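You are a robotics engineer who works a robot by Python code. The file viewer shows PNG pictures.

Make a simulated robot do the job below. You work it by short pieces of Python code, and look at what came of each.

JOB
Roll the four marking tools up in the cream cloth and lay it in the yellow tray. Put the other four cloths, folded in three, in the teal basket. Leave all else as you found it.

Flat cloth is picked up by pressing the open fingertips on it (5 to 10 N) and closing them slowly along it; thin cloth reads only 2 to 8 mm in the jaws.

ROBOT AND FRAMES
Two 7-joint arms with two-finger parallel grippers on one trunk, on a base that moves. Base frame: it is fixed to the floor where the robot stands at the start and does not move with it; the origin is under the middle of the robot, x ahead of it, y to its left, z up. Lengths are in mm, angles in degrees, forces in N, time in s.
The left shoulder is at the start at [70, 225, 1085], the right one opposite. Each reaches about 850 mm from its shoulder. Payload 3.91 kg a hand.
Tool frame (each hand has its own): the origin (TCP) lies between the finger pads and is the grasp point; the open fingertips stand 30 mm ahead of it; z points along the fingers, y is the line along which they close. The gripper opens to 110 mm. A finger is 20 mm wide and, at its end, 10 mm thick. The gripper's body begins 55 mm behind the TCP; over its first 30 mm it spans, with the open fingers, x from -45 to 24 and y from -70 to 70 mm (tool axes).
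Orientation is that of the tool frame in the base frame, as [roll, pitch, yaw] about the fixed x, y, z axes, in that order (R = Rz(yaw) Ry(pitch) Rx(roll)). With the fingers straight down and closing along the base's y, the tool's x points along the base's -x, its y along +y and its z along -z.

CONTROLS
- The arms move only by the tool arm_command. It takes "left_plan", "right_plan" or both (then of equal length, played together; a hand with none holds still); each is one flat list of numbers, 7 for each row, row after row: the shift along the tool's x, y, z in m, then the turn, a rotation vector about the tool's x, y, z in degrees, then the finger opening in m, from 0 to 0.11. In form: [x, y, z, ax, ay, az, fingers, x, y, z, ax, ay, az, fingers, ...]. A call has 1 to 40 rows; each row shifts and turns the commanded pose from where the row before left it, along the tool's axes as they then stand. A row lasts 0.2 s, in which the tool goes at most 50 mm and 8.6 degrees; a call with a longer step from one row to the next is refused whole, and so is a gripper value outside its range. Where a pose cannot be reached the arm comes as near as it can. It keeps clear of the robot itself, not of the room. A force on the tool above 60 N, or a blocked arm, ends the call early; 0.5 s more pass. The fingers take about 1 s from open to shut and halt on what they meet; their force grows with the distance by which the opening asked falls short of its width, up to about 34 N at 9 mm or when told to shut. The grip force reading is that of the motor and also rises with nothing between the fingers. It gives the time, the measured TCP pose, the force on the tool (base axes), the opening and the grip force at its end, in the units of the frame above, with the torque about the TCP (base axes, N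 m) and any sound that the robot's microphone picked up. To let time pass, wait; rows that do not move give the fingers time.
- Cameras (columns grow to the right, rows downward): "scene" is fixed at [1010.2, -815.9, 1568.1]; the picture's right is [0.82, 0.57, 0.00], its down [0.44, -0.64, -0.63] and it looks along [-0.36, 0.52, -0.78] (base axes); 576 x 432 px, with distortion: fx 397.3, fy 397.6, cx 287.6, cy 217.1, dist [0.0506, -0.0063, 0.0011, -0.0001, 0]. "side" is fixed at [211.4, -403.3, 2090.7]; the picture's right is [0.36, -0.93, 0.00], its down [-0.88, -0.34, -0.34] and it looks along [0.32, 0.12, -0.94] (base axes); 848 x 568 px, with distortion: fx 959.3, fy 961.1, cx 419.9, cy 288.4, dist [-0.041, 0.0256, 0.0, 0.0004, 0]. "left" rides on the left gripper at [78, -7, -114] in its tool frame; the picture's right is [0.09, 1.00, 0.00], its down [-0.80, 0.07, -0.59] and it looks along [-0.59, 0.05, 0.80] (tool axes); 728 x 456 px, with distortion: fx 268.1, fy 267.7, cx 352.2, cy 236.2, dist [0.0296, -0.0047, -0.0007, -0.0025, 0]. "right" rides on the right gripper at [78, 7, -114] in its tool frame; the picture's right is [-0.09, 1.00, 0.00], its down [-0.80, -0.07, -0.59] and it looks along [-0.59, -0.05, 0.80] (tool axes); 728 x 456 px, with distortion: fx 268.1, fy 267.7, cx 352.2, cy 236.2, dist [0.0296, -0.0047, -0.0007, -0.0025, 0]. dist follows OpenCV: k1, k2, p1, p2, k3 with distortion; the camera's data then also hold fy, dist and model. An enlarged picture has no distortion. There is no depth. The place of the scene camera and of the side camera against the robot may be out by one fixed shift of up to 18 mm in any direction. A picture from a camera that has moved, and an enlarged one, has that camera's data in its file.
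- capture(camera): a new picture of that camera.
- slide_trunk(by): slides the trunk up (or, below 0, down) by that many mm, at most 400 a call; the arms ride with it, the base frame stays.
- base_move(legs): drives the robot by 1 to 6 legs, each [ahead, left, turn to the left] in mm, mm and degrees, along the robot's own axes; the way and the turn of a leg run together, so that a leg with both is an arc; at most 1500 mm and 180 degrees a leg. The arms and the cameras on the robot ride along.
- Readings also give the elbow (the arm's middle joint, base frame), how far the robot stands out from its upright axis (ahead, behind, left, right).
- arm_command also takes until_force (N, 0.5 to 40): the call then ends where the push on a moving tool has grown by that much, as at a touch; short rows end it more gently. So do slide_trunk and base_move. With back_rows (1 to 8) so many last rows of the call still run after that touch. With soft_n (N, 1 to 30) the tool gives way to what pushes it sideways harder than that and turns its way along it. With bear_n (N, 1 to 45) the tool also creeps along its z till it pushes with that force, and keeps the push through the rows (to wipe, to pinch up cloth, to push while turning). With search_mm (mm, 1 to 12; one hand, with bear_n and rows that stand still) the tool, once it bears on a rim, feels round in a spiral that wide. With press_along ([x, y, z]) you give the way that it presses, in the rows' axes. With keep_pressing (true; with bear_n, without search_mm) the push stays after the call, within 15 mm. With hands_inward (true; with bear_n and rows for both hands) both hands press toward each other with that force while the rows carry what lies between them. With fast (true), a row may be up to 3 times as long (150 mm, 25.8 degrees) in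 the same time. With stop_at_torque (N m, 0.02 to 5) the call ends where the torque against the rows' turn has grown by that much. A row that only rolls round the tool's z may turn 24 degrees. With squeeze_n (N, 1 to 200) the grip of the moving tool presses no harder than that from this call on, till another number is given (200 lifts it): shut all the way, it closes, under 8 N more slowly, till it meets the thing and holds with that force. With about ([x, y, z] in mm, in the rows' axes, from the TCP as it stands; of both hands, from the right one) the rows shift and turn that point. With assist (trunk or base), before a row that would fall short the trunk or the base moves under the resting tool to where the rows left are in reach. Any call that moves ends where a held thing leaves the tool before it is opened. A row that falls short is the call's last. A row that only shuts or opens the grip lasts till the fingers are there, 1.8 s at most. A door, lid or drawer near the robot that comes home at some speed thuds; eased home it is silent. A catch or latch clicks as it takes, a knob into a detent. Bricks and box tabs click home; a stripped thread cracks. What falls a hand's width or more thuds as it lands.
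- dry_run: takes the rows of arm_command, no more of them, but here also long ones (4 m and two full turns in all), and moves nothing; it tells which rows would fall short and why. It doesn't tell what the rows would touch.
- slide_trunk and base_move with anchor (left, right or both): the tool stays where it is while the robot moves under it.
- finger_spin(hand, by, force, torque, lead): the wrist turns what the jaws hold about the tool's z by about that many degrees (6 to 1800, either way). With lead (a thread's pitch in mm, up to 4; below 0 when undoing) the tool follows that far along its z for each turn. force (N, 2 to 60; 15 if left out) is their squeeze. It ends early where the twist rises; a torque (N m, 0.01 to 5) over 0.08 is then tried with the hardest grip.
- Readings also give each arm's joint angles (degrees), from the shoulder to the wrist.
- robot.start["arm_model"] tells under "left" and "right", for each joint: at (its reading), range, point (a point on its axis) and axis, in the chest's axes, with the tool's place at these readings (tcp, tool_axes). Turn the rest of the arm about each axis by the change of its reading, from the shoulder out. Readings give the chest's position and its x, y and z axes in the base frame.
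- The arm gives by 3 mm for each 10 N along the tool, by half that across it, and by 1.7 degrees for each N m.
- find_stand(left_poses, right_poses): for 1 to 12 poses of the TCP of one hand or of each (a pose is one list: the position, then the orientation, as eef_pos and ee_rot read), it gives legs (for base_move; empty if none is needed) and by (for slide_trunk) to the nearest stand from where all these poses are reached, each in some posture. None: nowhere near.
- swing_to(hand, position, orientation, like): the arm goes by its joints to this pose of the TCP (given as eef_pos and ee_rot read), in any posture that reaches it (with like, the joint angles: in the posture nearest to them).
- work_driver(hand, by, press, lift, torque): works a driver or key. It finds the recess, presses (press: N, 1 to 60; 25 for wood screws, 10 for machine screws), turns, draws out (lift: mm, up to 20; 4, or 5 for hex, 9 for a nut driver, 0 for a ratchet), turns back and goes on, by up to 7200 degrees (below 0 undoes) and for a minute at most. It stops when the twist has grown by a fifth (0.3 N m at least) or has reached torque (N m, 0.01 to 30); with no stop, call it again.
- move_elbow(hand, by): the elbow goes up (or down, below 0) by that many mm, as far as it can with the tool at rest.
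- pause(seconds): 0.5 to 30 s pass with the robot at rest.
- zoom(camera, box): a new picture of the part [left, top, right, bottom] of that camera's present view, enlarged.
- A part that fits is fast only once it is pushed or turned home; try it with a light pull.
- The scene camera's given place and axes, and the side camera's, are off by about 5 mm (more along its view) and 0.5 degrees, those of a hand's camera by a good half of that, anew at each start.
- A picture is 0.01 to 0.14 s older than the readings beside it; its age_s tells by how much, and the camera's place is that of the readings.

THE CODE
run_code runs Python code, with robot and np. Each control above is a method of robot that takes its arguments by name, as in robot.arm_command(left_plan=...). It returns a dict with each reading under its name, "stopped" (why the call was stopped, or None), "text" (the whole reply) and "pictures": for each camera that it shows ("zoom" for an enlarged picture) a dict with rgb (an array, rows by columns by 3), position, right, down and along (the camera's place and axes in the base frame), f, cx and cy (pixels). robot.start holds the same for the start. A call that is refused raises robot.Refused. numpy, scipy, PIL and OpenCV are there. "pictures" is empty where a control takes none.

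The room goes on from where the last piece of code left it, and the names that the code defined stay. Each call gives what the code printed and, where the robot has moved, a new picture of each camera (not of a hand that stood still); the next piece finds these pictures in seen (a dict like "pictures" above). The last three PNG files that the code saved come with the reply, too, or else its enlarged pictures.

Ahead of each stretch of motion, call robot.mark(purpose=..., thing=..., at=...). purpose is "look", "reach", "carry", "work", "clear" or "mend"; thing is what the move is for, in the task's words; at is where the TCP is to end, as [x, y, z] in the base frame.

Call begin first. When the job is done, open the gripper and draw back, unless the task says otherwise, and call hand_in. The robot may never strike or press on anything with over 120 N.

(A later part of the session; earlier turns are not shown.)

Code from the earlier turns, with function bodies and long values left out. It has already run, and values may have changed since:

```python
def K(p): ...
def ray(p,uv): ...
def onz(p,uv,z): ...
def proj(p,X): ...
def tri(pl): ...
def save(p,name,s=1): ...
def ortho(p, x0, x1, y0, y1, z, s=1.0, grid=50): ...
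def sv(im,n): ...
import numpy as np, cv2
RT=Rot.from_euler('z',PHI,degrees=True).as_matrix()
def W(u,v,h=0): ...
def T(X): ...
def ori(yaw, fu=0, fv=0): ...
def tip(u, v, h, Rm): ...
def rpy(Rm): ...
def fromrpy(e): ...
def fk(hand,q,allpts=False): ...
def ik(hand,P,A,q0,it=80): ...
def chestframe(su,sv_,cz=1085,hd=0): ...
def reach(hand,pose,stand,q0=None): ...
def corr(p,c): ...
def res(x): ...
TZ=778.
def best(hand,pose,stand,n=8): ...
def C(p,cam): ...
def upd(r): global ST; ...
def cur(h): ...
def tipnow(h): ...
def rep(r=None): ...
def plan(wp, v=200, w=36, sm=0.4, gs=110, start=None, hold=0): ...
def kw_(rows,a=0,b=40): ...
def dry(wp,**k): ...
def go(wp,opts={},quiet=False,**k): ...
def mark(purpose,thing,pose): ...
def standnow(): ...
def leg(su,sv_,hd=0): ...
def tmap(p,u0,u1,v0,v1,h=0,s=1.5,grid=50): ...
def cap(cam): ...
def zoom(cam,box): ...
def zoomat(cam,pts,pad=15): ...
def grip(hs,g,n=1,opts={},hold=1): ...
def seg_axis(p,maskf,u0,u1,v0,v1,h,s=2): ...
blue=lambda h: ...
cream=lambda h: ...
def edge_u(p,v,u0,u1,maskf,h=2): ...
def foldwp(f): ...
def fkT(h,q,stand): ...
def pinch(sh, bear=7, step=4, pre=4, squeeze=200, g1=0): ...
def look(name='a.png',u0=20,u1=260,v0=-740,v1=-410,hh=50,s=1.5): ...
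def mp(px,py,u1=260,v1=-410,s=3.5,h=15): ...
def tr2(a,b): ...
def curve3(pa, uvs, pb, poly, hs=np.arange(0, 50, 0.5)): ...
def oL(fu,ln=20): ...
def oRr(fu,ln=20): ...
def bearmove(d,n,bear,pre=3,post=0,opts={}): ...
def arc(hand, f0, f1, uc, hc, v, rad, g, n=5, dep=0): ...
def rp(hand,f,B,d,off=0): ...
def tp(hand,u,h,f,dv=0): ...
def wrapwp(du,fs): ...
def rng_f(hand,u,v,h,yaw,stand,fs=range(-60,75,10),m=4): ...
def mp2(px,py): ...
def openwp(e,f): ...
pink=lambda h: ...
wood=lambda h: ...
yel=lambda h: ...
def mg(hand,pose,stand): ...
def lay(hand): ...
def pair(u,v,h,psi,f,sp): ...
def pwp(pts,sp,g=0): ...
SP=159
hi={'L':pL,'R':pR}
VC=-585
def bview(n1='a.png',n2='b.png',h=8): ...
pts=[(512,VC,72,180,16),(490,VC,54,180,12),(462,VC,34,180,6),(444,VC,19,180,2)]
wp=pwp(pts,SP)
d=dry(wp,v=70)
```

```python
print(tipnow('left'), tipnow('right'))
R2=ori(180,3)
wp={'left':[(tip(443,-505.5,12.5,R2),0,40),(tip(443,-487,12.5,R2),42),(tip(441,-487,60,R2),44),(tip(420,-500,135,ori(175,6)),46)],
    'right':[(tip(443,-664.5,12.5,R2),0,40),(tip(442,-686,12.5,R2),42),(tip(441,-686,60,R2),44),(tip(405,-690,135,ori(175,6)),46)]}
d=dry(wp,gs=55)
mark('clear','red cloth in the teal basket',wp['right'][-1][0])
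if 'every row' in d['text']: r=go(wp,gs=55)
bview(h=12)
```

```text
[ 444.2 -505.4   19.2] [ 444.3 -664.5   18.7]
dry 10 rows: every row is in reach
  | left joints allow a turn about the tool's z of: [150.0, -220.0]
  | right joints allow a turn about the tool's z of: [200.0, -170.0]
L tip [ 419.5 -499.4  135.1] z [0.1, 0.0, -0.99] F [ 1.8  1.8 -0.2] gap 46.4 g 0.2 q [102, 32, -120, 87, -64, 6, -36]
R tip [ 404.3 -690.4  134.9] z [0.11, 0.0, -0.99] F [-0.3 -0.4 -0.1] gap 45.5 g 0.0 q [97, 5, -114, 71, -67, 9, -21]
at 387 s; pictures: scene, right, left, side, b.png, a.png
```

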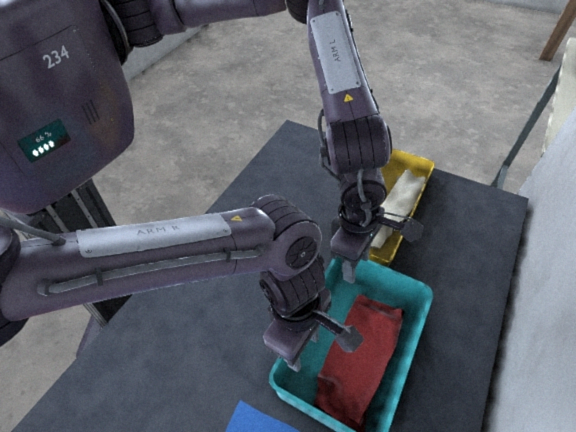

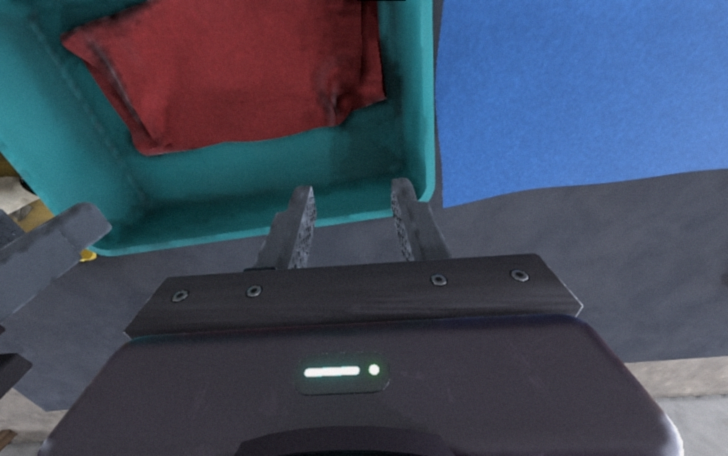

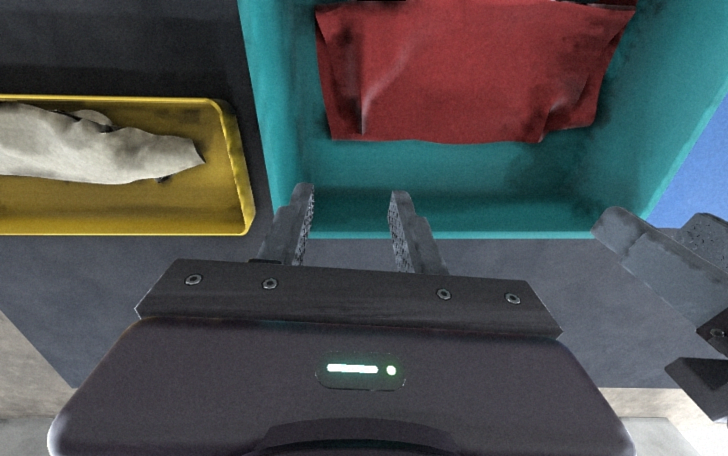

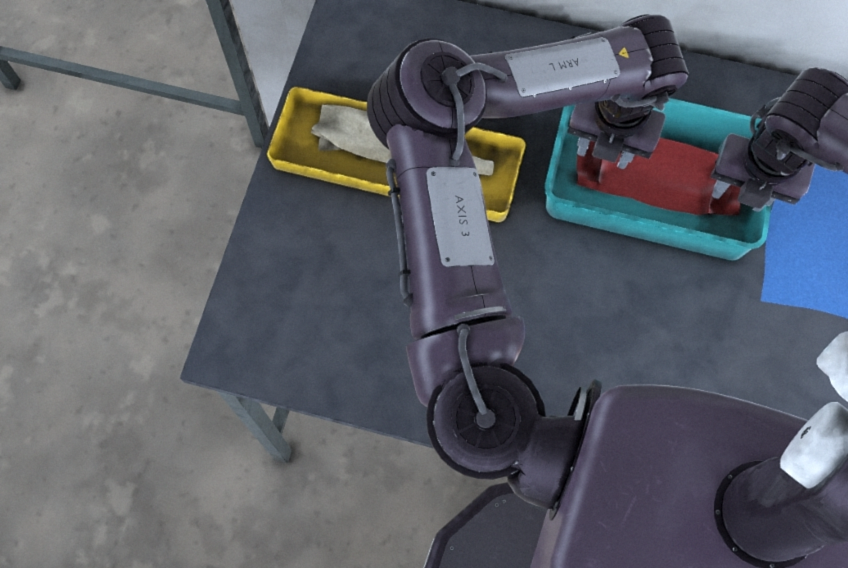

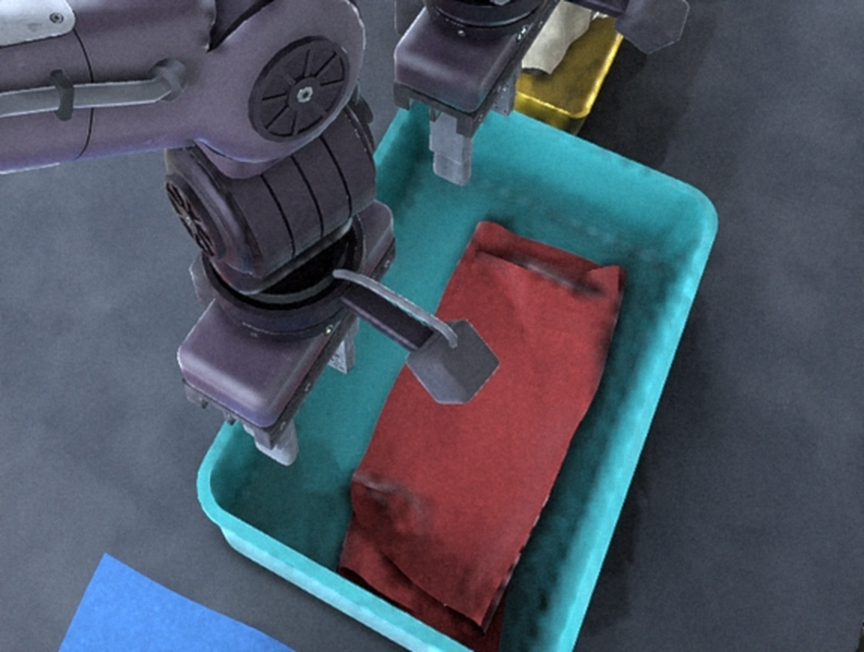

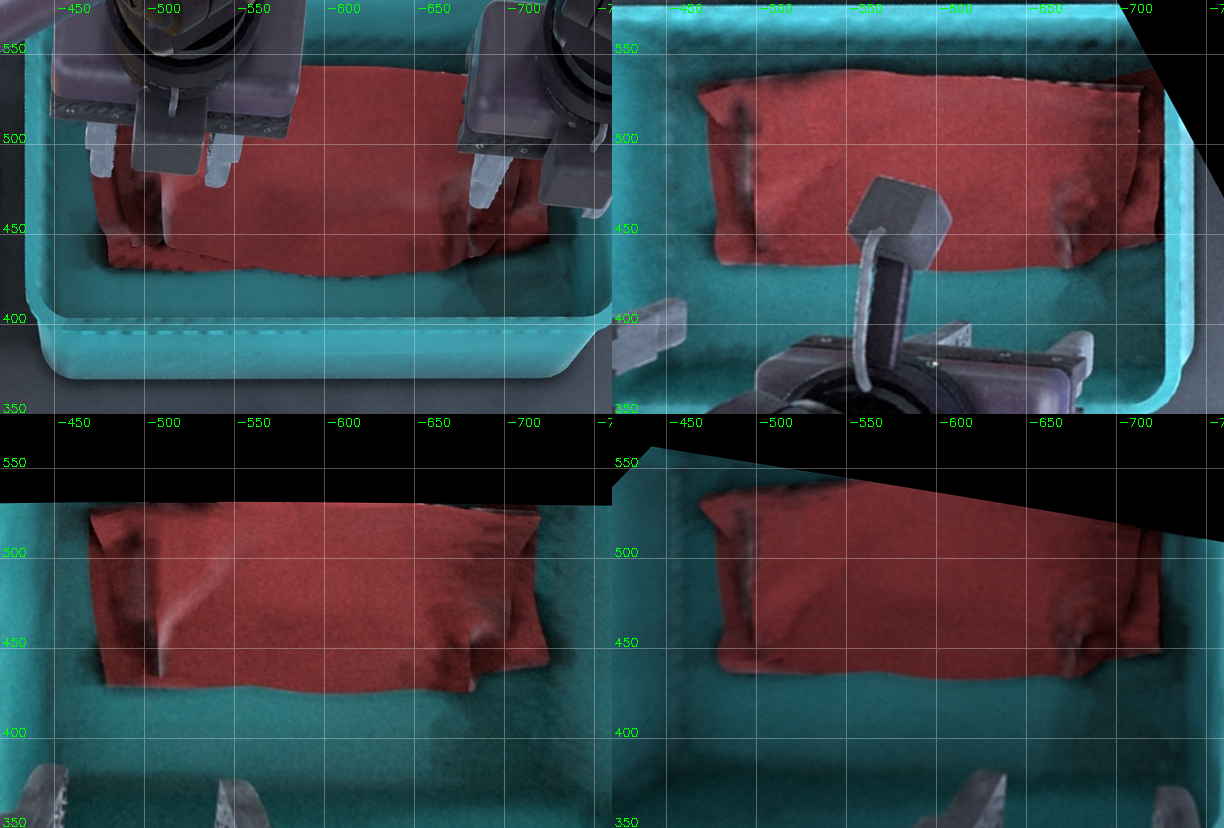

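```python
zd=zoomat('side',[(300,-750,0),(600,-750,0),(600,-880,0),(300,-880,0)],4)
pR=cap('right')
sv(np.hstack([tmap(zd,300,610,-860,-730,2,2.6,20),tmap(pR,300,610,-860,-730,2,2.6,20),tmap(hi['R'],300,610,-860,-730,2,2.6,20)]),'a.png')
blu={'left':tip(542,-782,5,ori(90,0,5)),'right':tip(358,-779,5,ori(90,0,5))}
for st in [(-90,-700,1265,-30),(-80,-680,1265,-25),(-70,-680,1240,-22),(-60,-700,1240,-18),(-80,-660,1240,-30),(-60,-650,1240,-26),(-90,-720,1220,-25),(-50,-660,1265,-20)]:
    print(st,'blue',[mg(h,blu[h],st) for h in blu],'layL',[mg('left',p,st) for p in lay('left')],'layR',[mg('right',p,st) for p in lay('right')])
z=zoomat('scene',[(-300,-450,0),(100,-450,0),(100,-800,0),(-300,-800,0),(-100,-650,400)],4);save(z,'b.png',1.2)
```

```text
(-90, -700, 1265, -30) blue [16, 6] layL [-83, 1, 21, 28] layR [-98, -84, -98, -98]
(-80, -680, 1265, -25) blue [14, 16] layL [-6, -8, 21, 27] layR [-40, 2, -98, -83]
(-70, -680, 1240, -22) blue [15, 14] layL [1, 1, 18, 23] layR [2, 7, -70, -55]
(-60, -700, 1240, -18) blue [15, 14] layL [1, 1, 18, 23] layR [5, 9, -30, -15]
(-80, -660, 1240, -30) blue [16, 14] layL [-54, 4, 16, 23] layR [-69, -16, -98, -98]
(-60, -650, 1240, -26) blue [16, 14] layL [-6, -5, 16, 23] layR [3, 8, -63, -41]
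(-90, -720, 1220, -25) blue [17, 12] layL [-45, 4, 14, 20] layR [-98, -60, -98, -98]
(-50, -660, 1265, -20) blue [11, 17] layL [1, 1, 21, 26] layR [11, 10, 3, 3]
at 387 s; pictures: a.png, b.png
```

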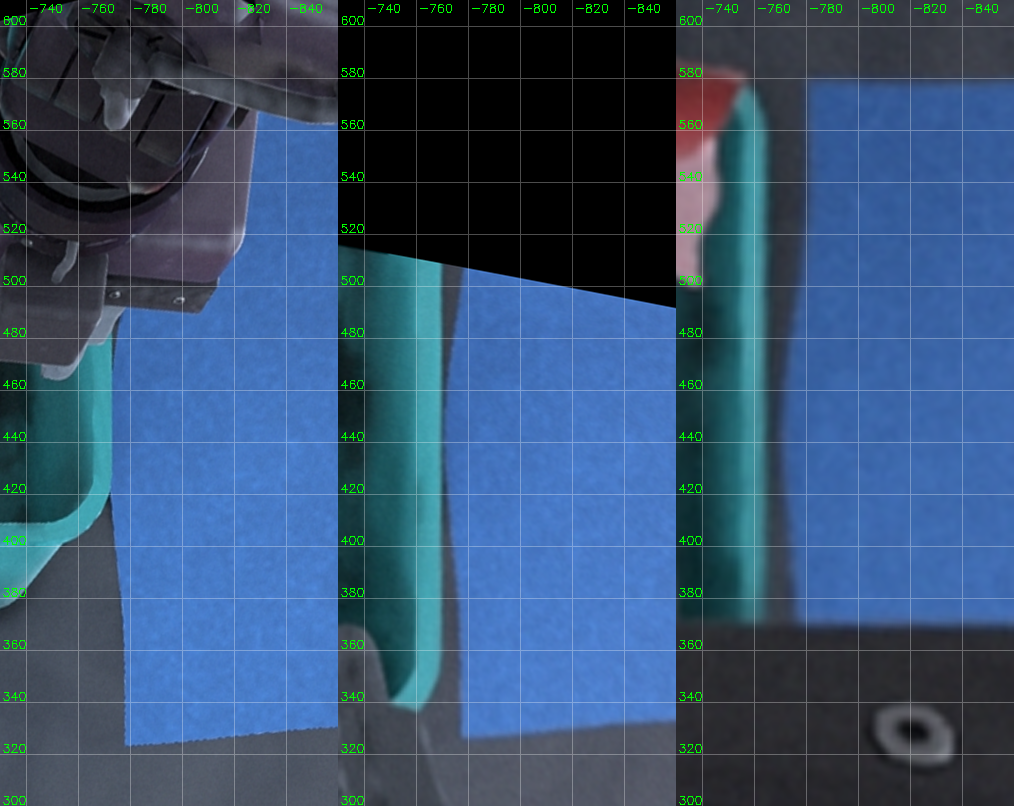

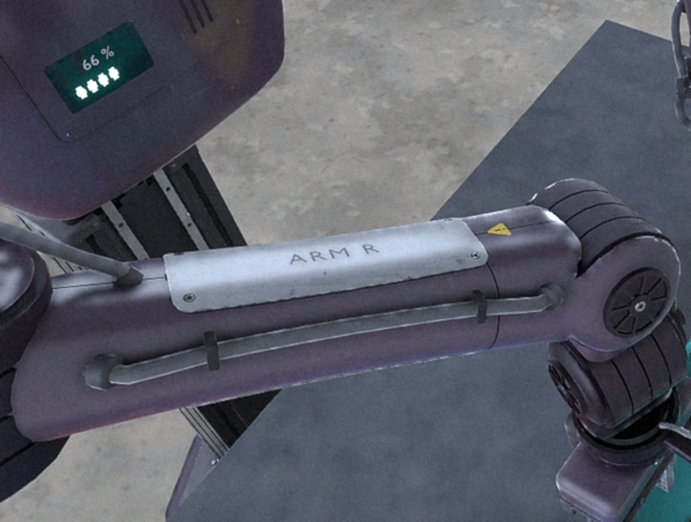

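```python
pS=cap('scene');o_=T(np.array(pS['position']))
for uv in ((45,212),(80,190),(130,145),(45,150),(95,185),(140,280)):
    d_=ray(pS,[uv])[0]@RT;t=(-648-o_[1])/d_[1] if abs(d_[1])>1e-3 else 0
    t2=(-70-o_[0])/d_[0]
    print(uv,'on v=-648:',np.round(o_+t*d_),'on u=-70:',np.round(o_+t2*d_))
```

```text
(45, 212) on v=-648: [-314. -648.   40.] on u=-70: [ -70. -729.  265.]
(80, 190) on v=-648: [ -94. -648.  231.] on u=-70: [ -70. -659.  253.]
(130, 145) on v=-648: [ 107. -648.  424.] on u=-70: [ -70. -527.  260.]
(45, 150) on v=-648: [-130. -648.  315.] on u=-70: [ -70. -673.  359.]
(95, 185) on v=-648: [ -34. -648.  274.] on u=-70: [ -70. -630.  240.]
(140, 280) on v=-648: [ -66. -648.  -82.] on u=-70: [ -70. -646.  -88.]
at 387 s; pictures: none, as the robot has not moved
```

```python
RS=ori(90,0,6)
tl=tip(542,-783,32,RS);tr=tip(358,-780,32,RS)
mark('reach','short edge of the blue cloth',tr)
r=upd(robot.base_move(legs=[leg(-80,-680,-25)]));rep(r);print(standnow())
wp={'left':[(tip(538,-780,120,ori(105,3,4)),47),(tip(542,-786,75,RS),47),(tl,47)],
    'right':[(tip(365,-815,120,ori(105,3,4)),47),(tip(358,-784,75,RS),47),(tr,47)]}
d=dry(wp,w=42)
if 'every row' in d['text']: r=go(wp,w=42)
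pL=cap('left');pR=cap('right')
sv(np.vstack([tmap(pL,490,600,-860,-720,3,4,20),tmap(pR,300,410,-860,-720,3,4,20)]),'a.png')
```

```text
L tip [ 507.8 -744.1  134.5] z [0.09, -0.04, -0.99] F [ 2.7  1.7 -0.8] gap 46.4 g 0.1 q [102, 32, -120, 87, -64, 6, -36]
R tip [ 426.3 -917.3  134.3] z [0.1, -0.03, -0.99] F [ 0.5 -0.6  0.2] gap 45.5 g 0.0 q [97, 5, -114, 71, -67, 9, -21]
(array([ -81., -680.]), -24.950000000000003, 1265.2)
dry 11 rows: every row is in reach
  | left joints allow a turn about the tool's z of: [70.0, -320.0]
  | right joints allow a turn about the tool's z of: [140.0, -250.0]
L tip [ 542.8 -781.6   32.7] z [0.0, 0.1, -0.99] F [ 2.3  0.2 -0.1] gap 46.4 g 0.1 q [85, 6, -128, 42, -65, 21, -112]
R tip [ 358.6 -780.1   32.2] z [0.0, 0.1, -0.99] F [-0.1  0.7 -0.1] gap 45.5 g 0.1 q [79, -3, -107, 70, -66, -2, 48]
at 392 s; pictures: scene, right, left, side, a.png
```

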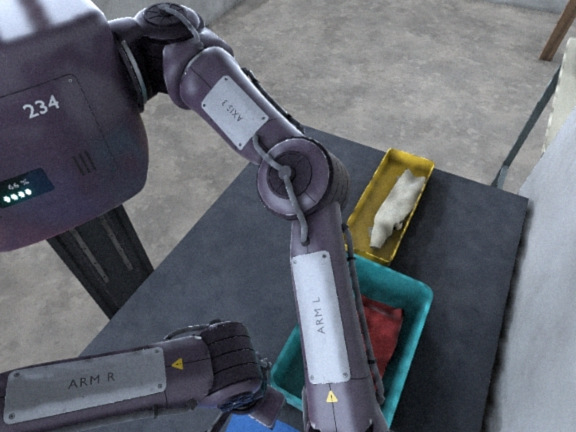

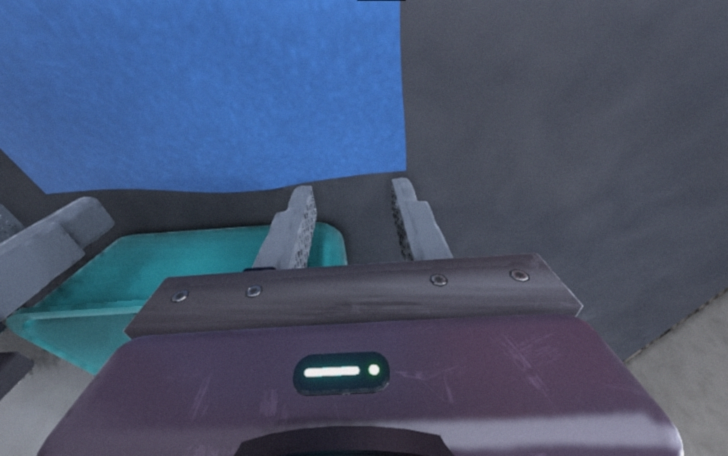

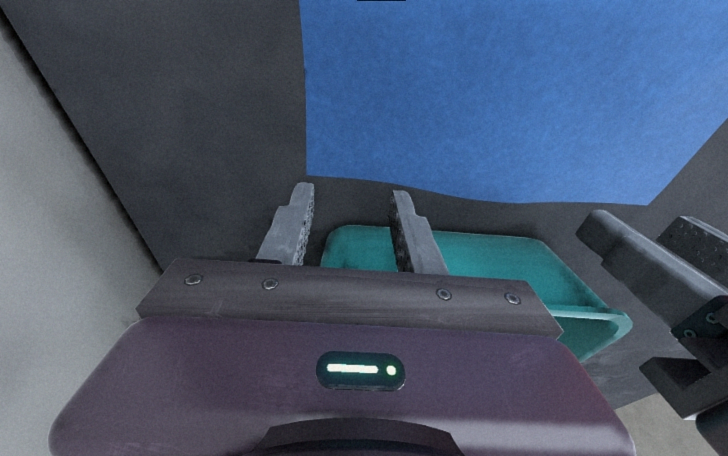

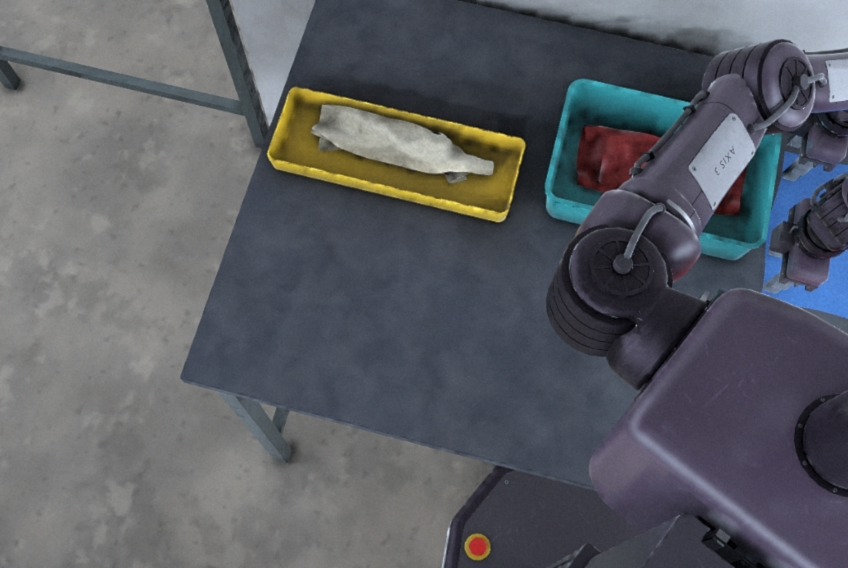

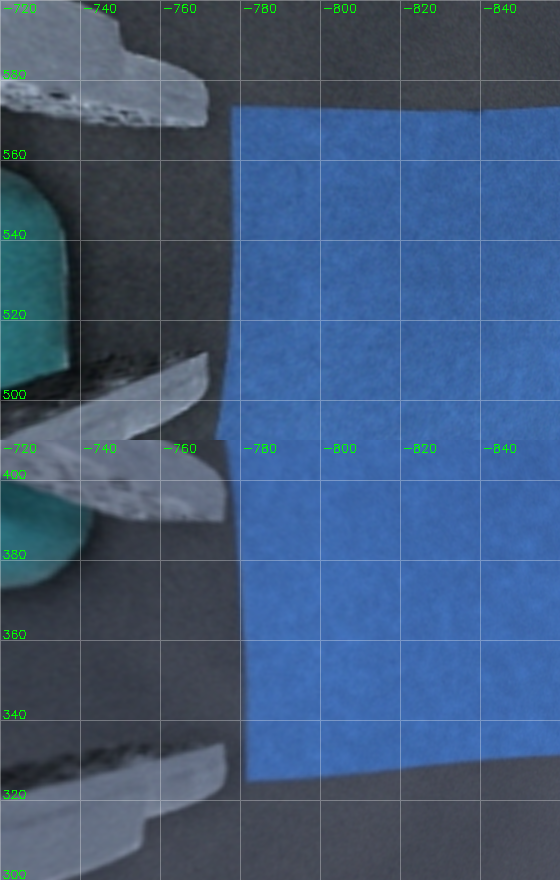

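```python
RS=ori(90,0,5)
tl=tip(541.5,-784.5,6.5,RS);tr=tip(356.5,-781.5,6.5,RS)
mark('reach','short edge of the blue cloth',tr)
go({'left':[(tl,47,90)],'right':[(tr,47,90)]})
mark('work','pinch the blue cloth',tr)
r=pinch({'left':(-12,0),'right':(12,0)},bear=6,step=6.7,pre=3)
SP=160
pts=[(449,-787,45,90,-3),(440,-820,170,96,3),(415,-840,310,115,12),(405,-830,415,140,22)]
wp=pwp(pts,SP);d=dry(wp,v=170)
```

```text
| left joints allow a turn about the tool's z of: [70.0, -360.0]
  | right joints allow a turn about the tool's z of: [150.0, -250.0]
L tip [ 541.5 -785.2    6.3] z [-0.0, 0.09, -1.0] F [3.8 1.4 1. ] gap 46.4 g 0.0 q [80, 4, -125, 35, -64, 20, -116]
R tip [ 356.6 -781.2    7.2] z [-0.0, 0.09, -1.0] F [-0.7 -0.2  0.3] gap 45.5 g 0.1 q [76, -4, -109, 66, -64, -2, 47]
  | left joints allow a turn about the tool's z of: [70.0, -360.0]
  | right joints allow a turn about the tool's z of: [160.0, -250.0]
L tip [ 528.4 -785.2    4. ] z [0.0, 0.08, -1.0] F [0.7 2.6 7.2] gap 1.7 g 33.3 q [81, 6, -123, 41, -64, 16, -114]
R tip [ 369.2 -781.1    4. ] z [-0.0, 0.08, -1.0] F [-1.3  0.6  5.7] gap 1.7 g 25.4 q [76, -7, -109, 61, -64, -1, 45]
dry 16 rows: every row is in reach
at 397 s; pictures: scene, right, left, side
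```

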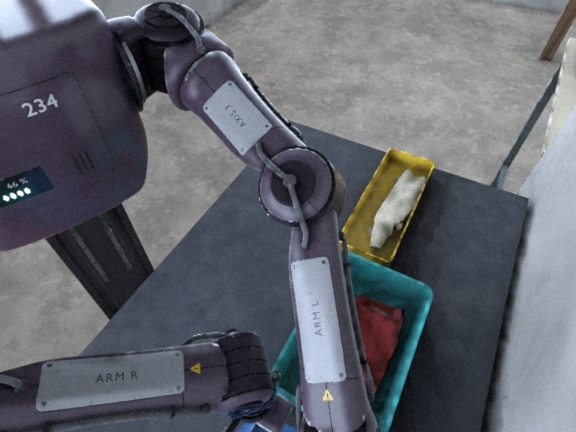

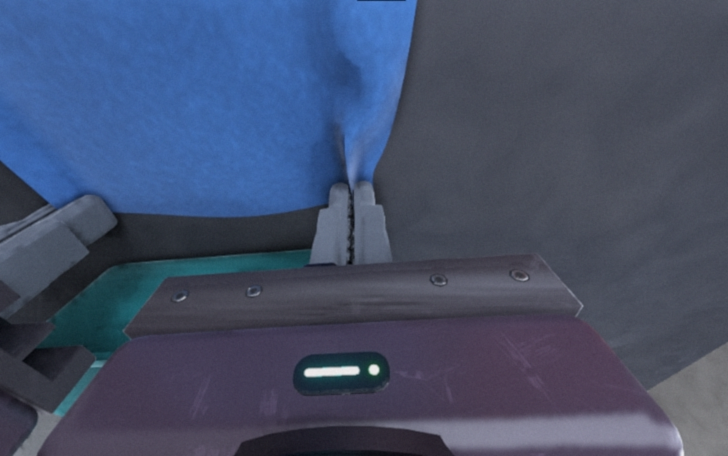

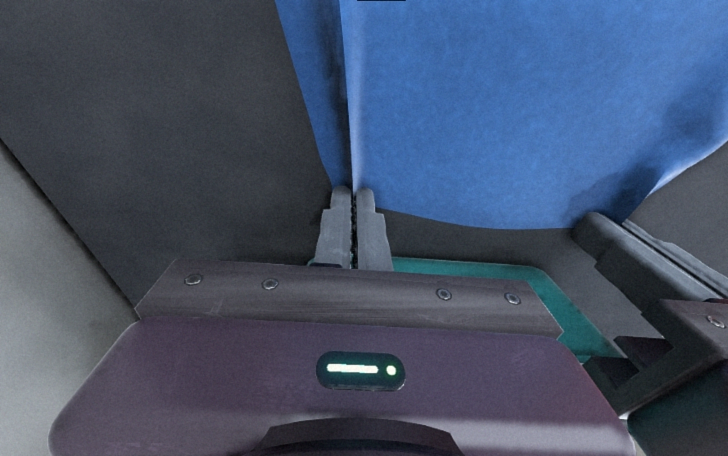

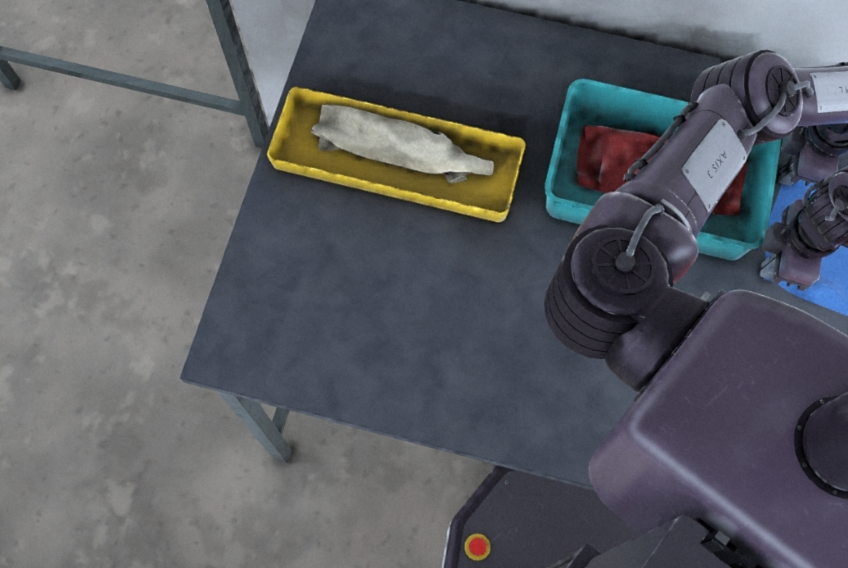

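```python
SP=159
pts=[(449,-787,45,90,-3),(446,-830,170,98,4),(445,-880,300,122,16),(462,-915,392,155,28)]
wp=pwp(pts,SP);d=dry(wp,v=170)
mark('carry','blue cloth to the teal basket',pair(505,-586,385,180,29,SP)[1])
if 'every row' in d['text']:
    r=go(wp,v=170)
    hi['L2']=cap('left');hi['R2']=cap('right')
    r=upd(robot.base_move(legs=[leg(-135,-600,0)]));rep(r);print(standnow())
sv(tmap(hi['R2'],0,700,-1550,-1000,10,1.4,50),'a.png')
```

```text
dry 17 rows: every row is in reach
  | left joints allow a turn about the tool's z of: [170.0, -190.0]
  | right joints allow a turn about the tool's z of: [190.0, -170.0]
L tip [ 496.4 -843.4  389.4] z [0.42, -0.2, -0.88] F [ 3.1 -1.3 -1. ] gap 1.7 g 34.0 q [132, 24, -114, 96, -70, 10, -19]
R tip [ 429.3 -989.9  389.4] z [0.43, -0.19, -0.88] F [1.6 2.8 0.5] gap 1.7 g 26.3 q [137, 18, -122, 95, -62, 16, -14]
L tip [ 455.9 -504.   389.8] z [0.47, -0.0, -0.88] F [ 0.6 -0.6  0.9] gap 1.7 g 33.8 q [132, 24, -114, 96, -70, 10, -19]
R tip [ 455.9 -665.1  389.6] z [0.47, 0.01, -0.88] F [1.  2.7 1.2] gap 1.7 g 25.2 q [137, 18, -121, 95, -62, 16, -13]
(array([-135.8, -597.9]), -0.25, 1264.9)
at 403 s; pictures: scene, right, left, side, a.png
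```

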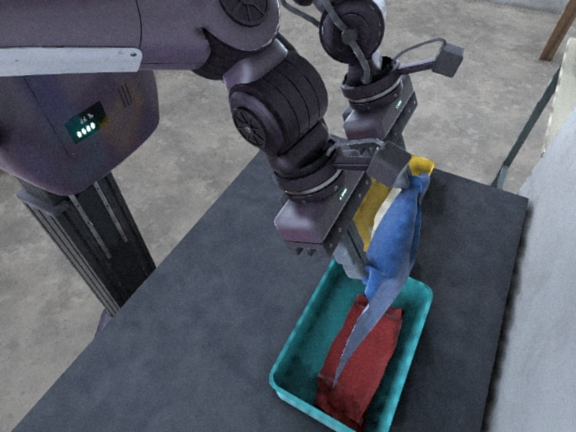

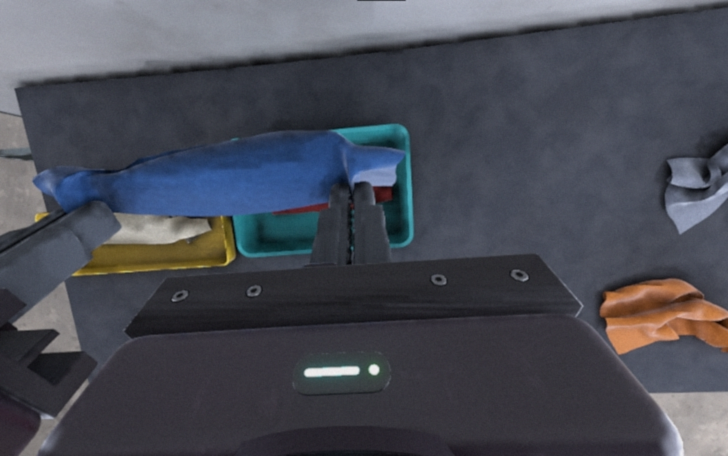

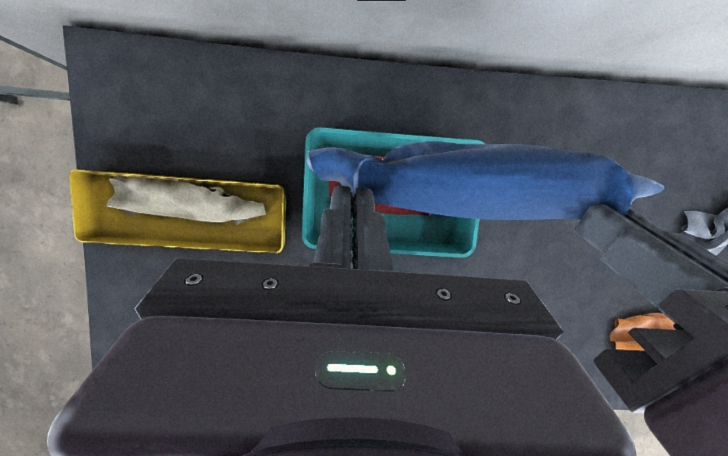

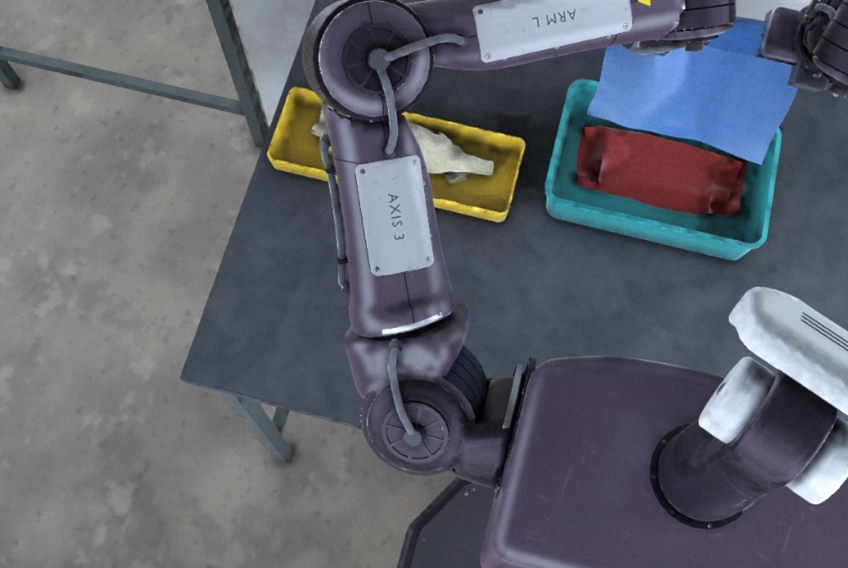

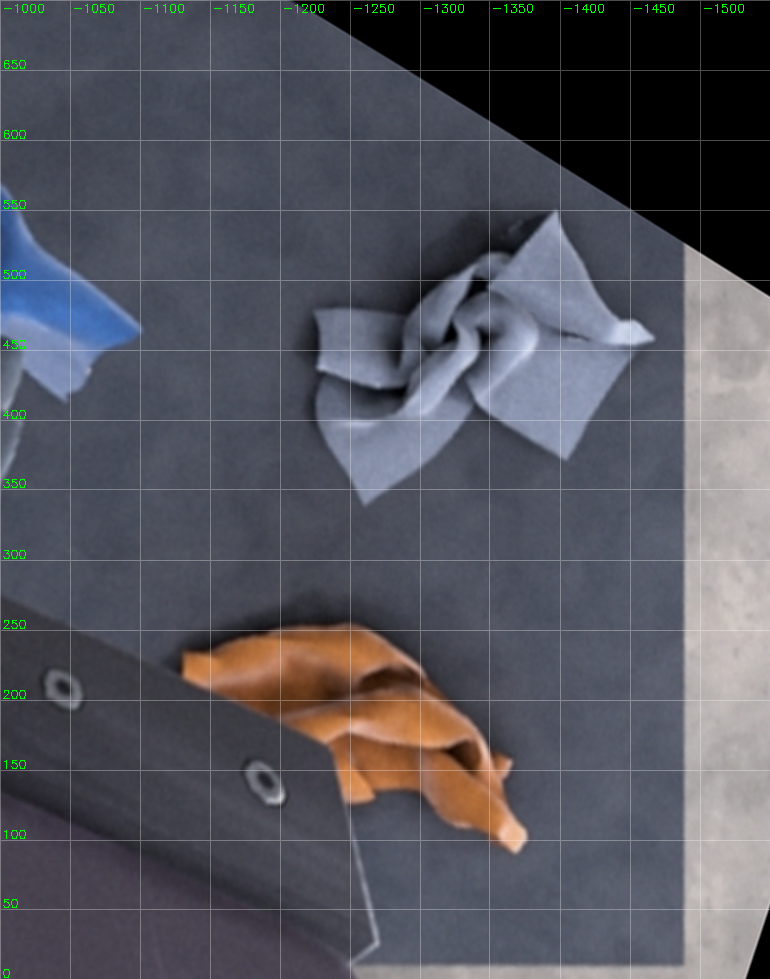

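```python
z1=zoom('scene',[295,320,391,416]);z2=zoom('side',[570,10,848,200])
def tipof(z,maskf,dirv):
    hsv=cv2.cvtColor(z['rgb'],cv2.COLOR_RGB2HSV).astype(int);m=maskf(hsv).astype(np.uint8)
    n,lb,stt,_=cv2.connectedComponentsWithStats(m);k=1+np.argmax(stt[1:,4]);r_,c_=np.nonzero(lb==k);i=np.argmax(c_*dirv[0]+r_*dirv[1]);return (int(c_[i]),int(r_[i]))
bl=lambda h:(h[...,0]>104)&(h[...,0]<130)&(h[...,1]>60)&(h[...,2]>70)
a=tipof(z1,bl,(-0.3,1));b=tipof(z2,bl,(0.4,1));c=tipof(z2,bl,(-1,0.7));print(a,b,c)
X,e=tri([(z1,[a]),(z2,[b])]);X=T(X);print('right bottom',X,e,'left',T(onz(z2,[c],TZ+X[2])[0]))
save(z1,'a.png',1);save(z2,'b.png',1)
```

```text
(206, 293) (573, 487) (54, 331)
right bottom [ 457.8 -716.5  124.6] [0.3, 0.3] left [ 476.8 -467.   124.6]
at 405 s; pictures: a.png, b.png
```

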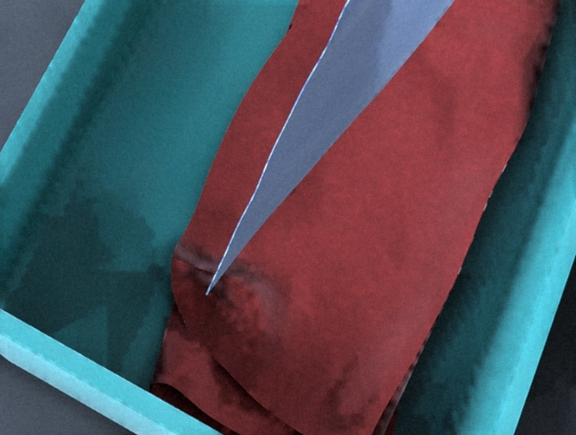

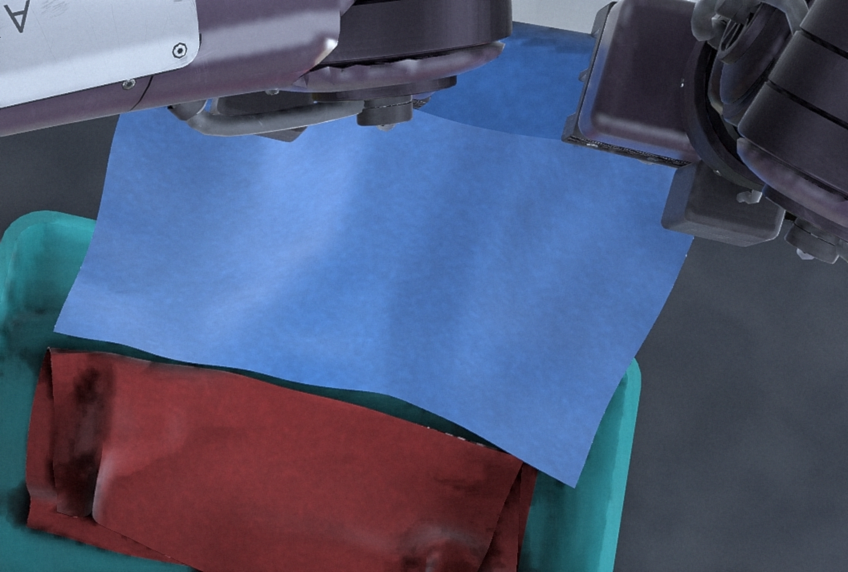

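```python
VC=-588;SP=158
pts=[(500,VC,335,180,27),(505,VC,284,180,25),(473,VC,264,180,22,90),(374,VC,184,180,12,90)]
wp=pwp(pts,SP);d=dry(wp,v=120)
mark('work','fold blue cloth in three into the basket',wp['right'][-1][0])
if 'every row' in d['text']: r=go(wp,v=120)
bview(h=14)
```

```text
dry 16 rows: every row is in reach
  | left joints allow a turn about the tool's z of: [170.0, -190.0]
  | right joints allow a turn about the tool's z of: [190.0, -170.0]
L tip [ 375.8 -509.2  182.9] z [0.2, 0.0, -0.98] F [1.6 1.8 0.1] gap 1.7 g 34.1 q [112, 24, -120, 103, -63, 3, -12]
R tip [ 374.5 -667.2  183.3] z [0.21, -0.0, -0.98] F [ 1.4 -0.1  0.1] gap 1.7 g 25.8 q [118, 16, -127, 103, -56, 7, -6]
at 410 s; pictures: scene, right, left, side, b.png, a.png
```

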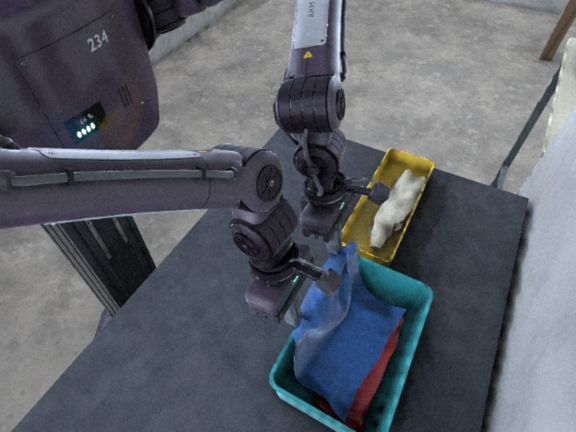

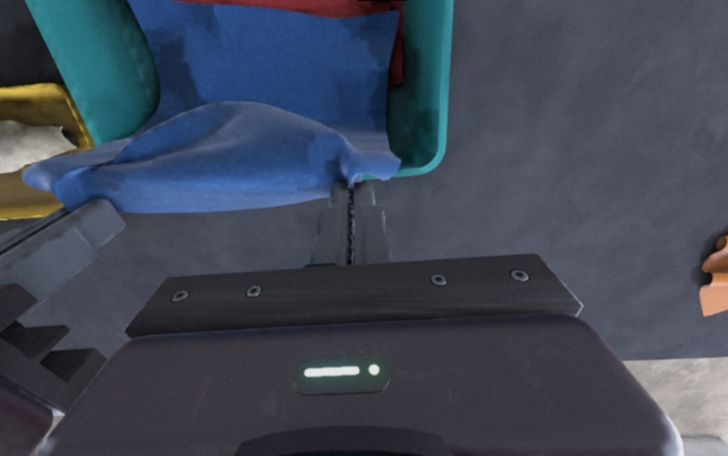

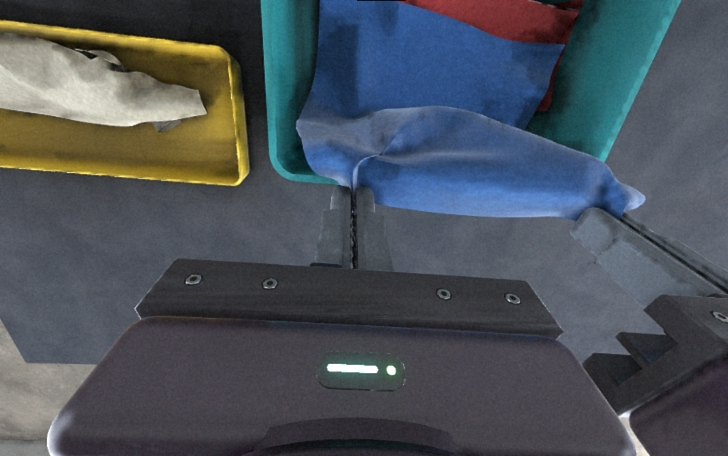

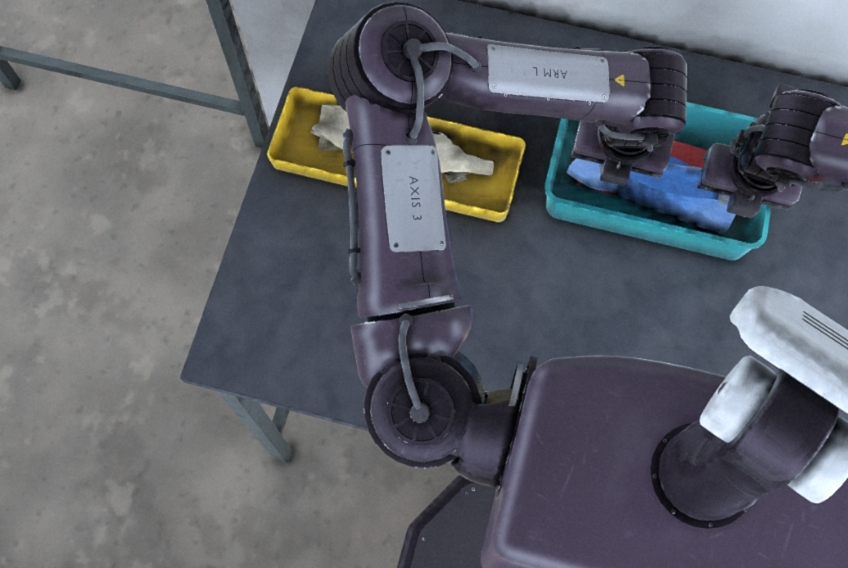

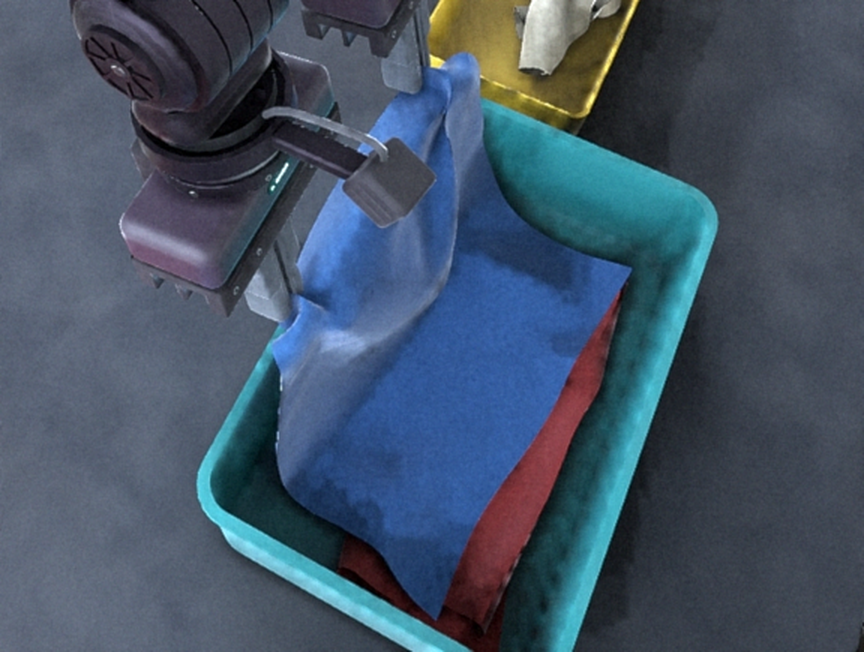

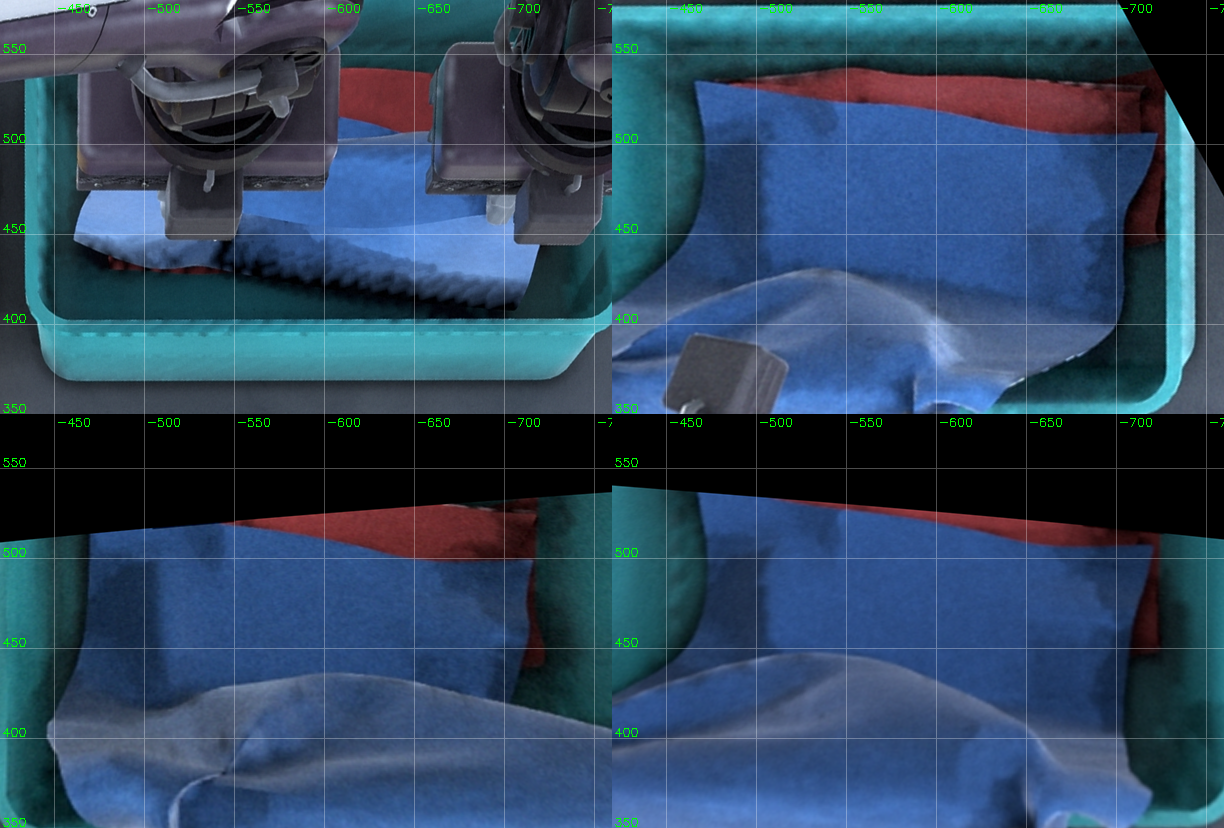

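```python
pts=[(378,-586,180,177,12),(408,-587,175,174,13),(452,-592,148,173,15),(487,-596,94,173,15)]
wp=pwp(pts,SP);d=dry(wp,v=90)
if 'every row' in d['text']: r=go(wp,v=90)
bview(h=16)
```

```text
dry 11 rows: every row is in reach
  | left joints allow a turn about the tool's z of: [150.0, -360.0]
  | right joints allow a turn about the tool's z of: [360.0, -170.0]
L tip [ 496.7 -517.7   94.1] z [0.26, -0.03, -0.97] F [1.6 3.1 1.2] gap 1.7 g 33.8 q [98, 11, -128, 70, -49, 7, -33]
R tip [ 476.9 -673.5   94.3] z [0.26, -0.03, -0.97] F [-0.   0.5 -0.4] gap 1.7 g 25.2 q [99, 9, -128, 72, -53, 4, -16]
at 412 s; pictures: scene, right, left, side, b.png, a.png
```

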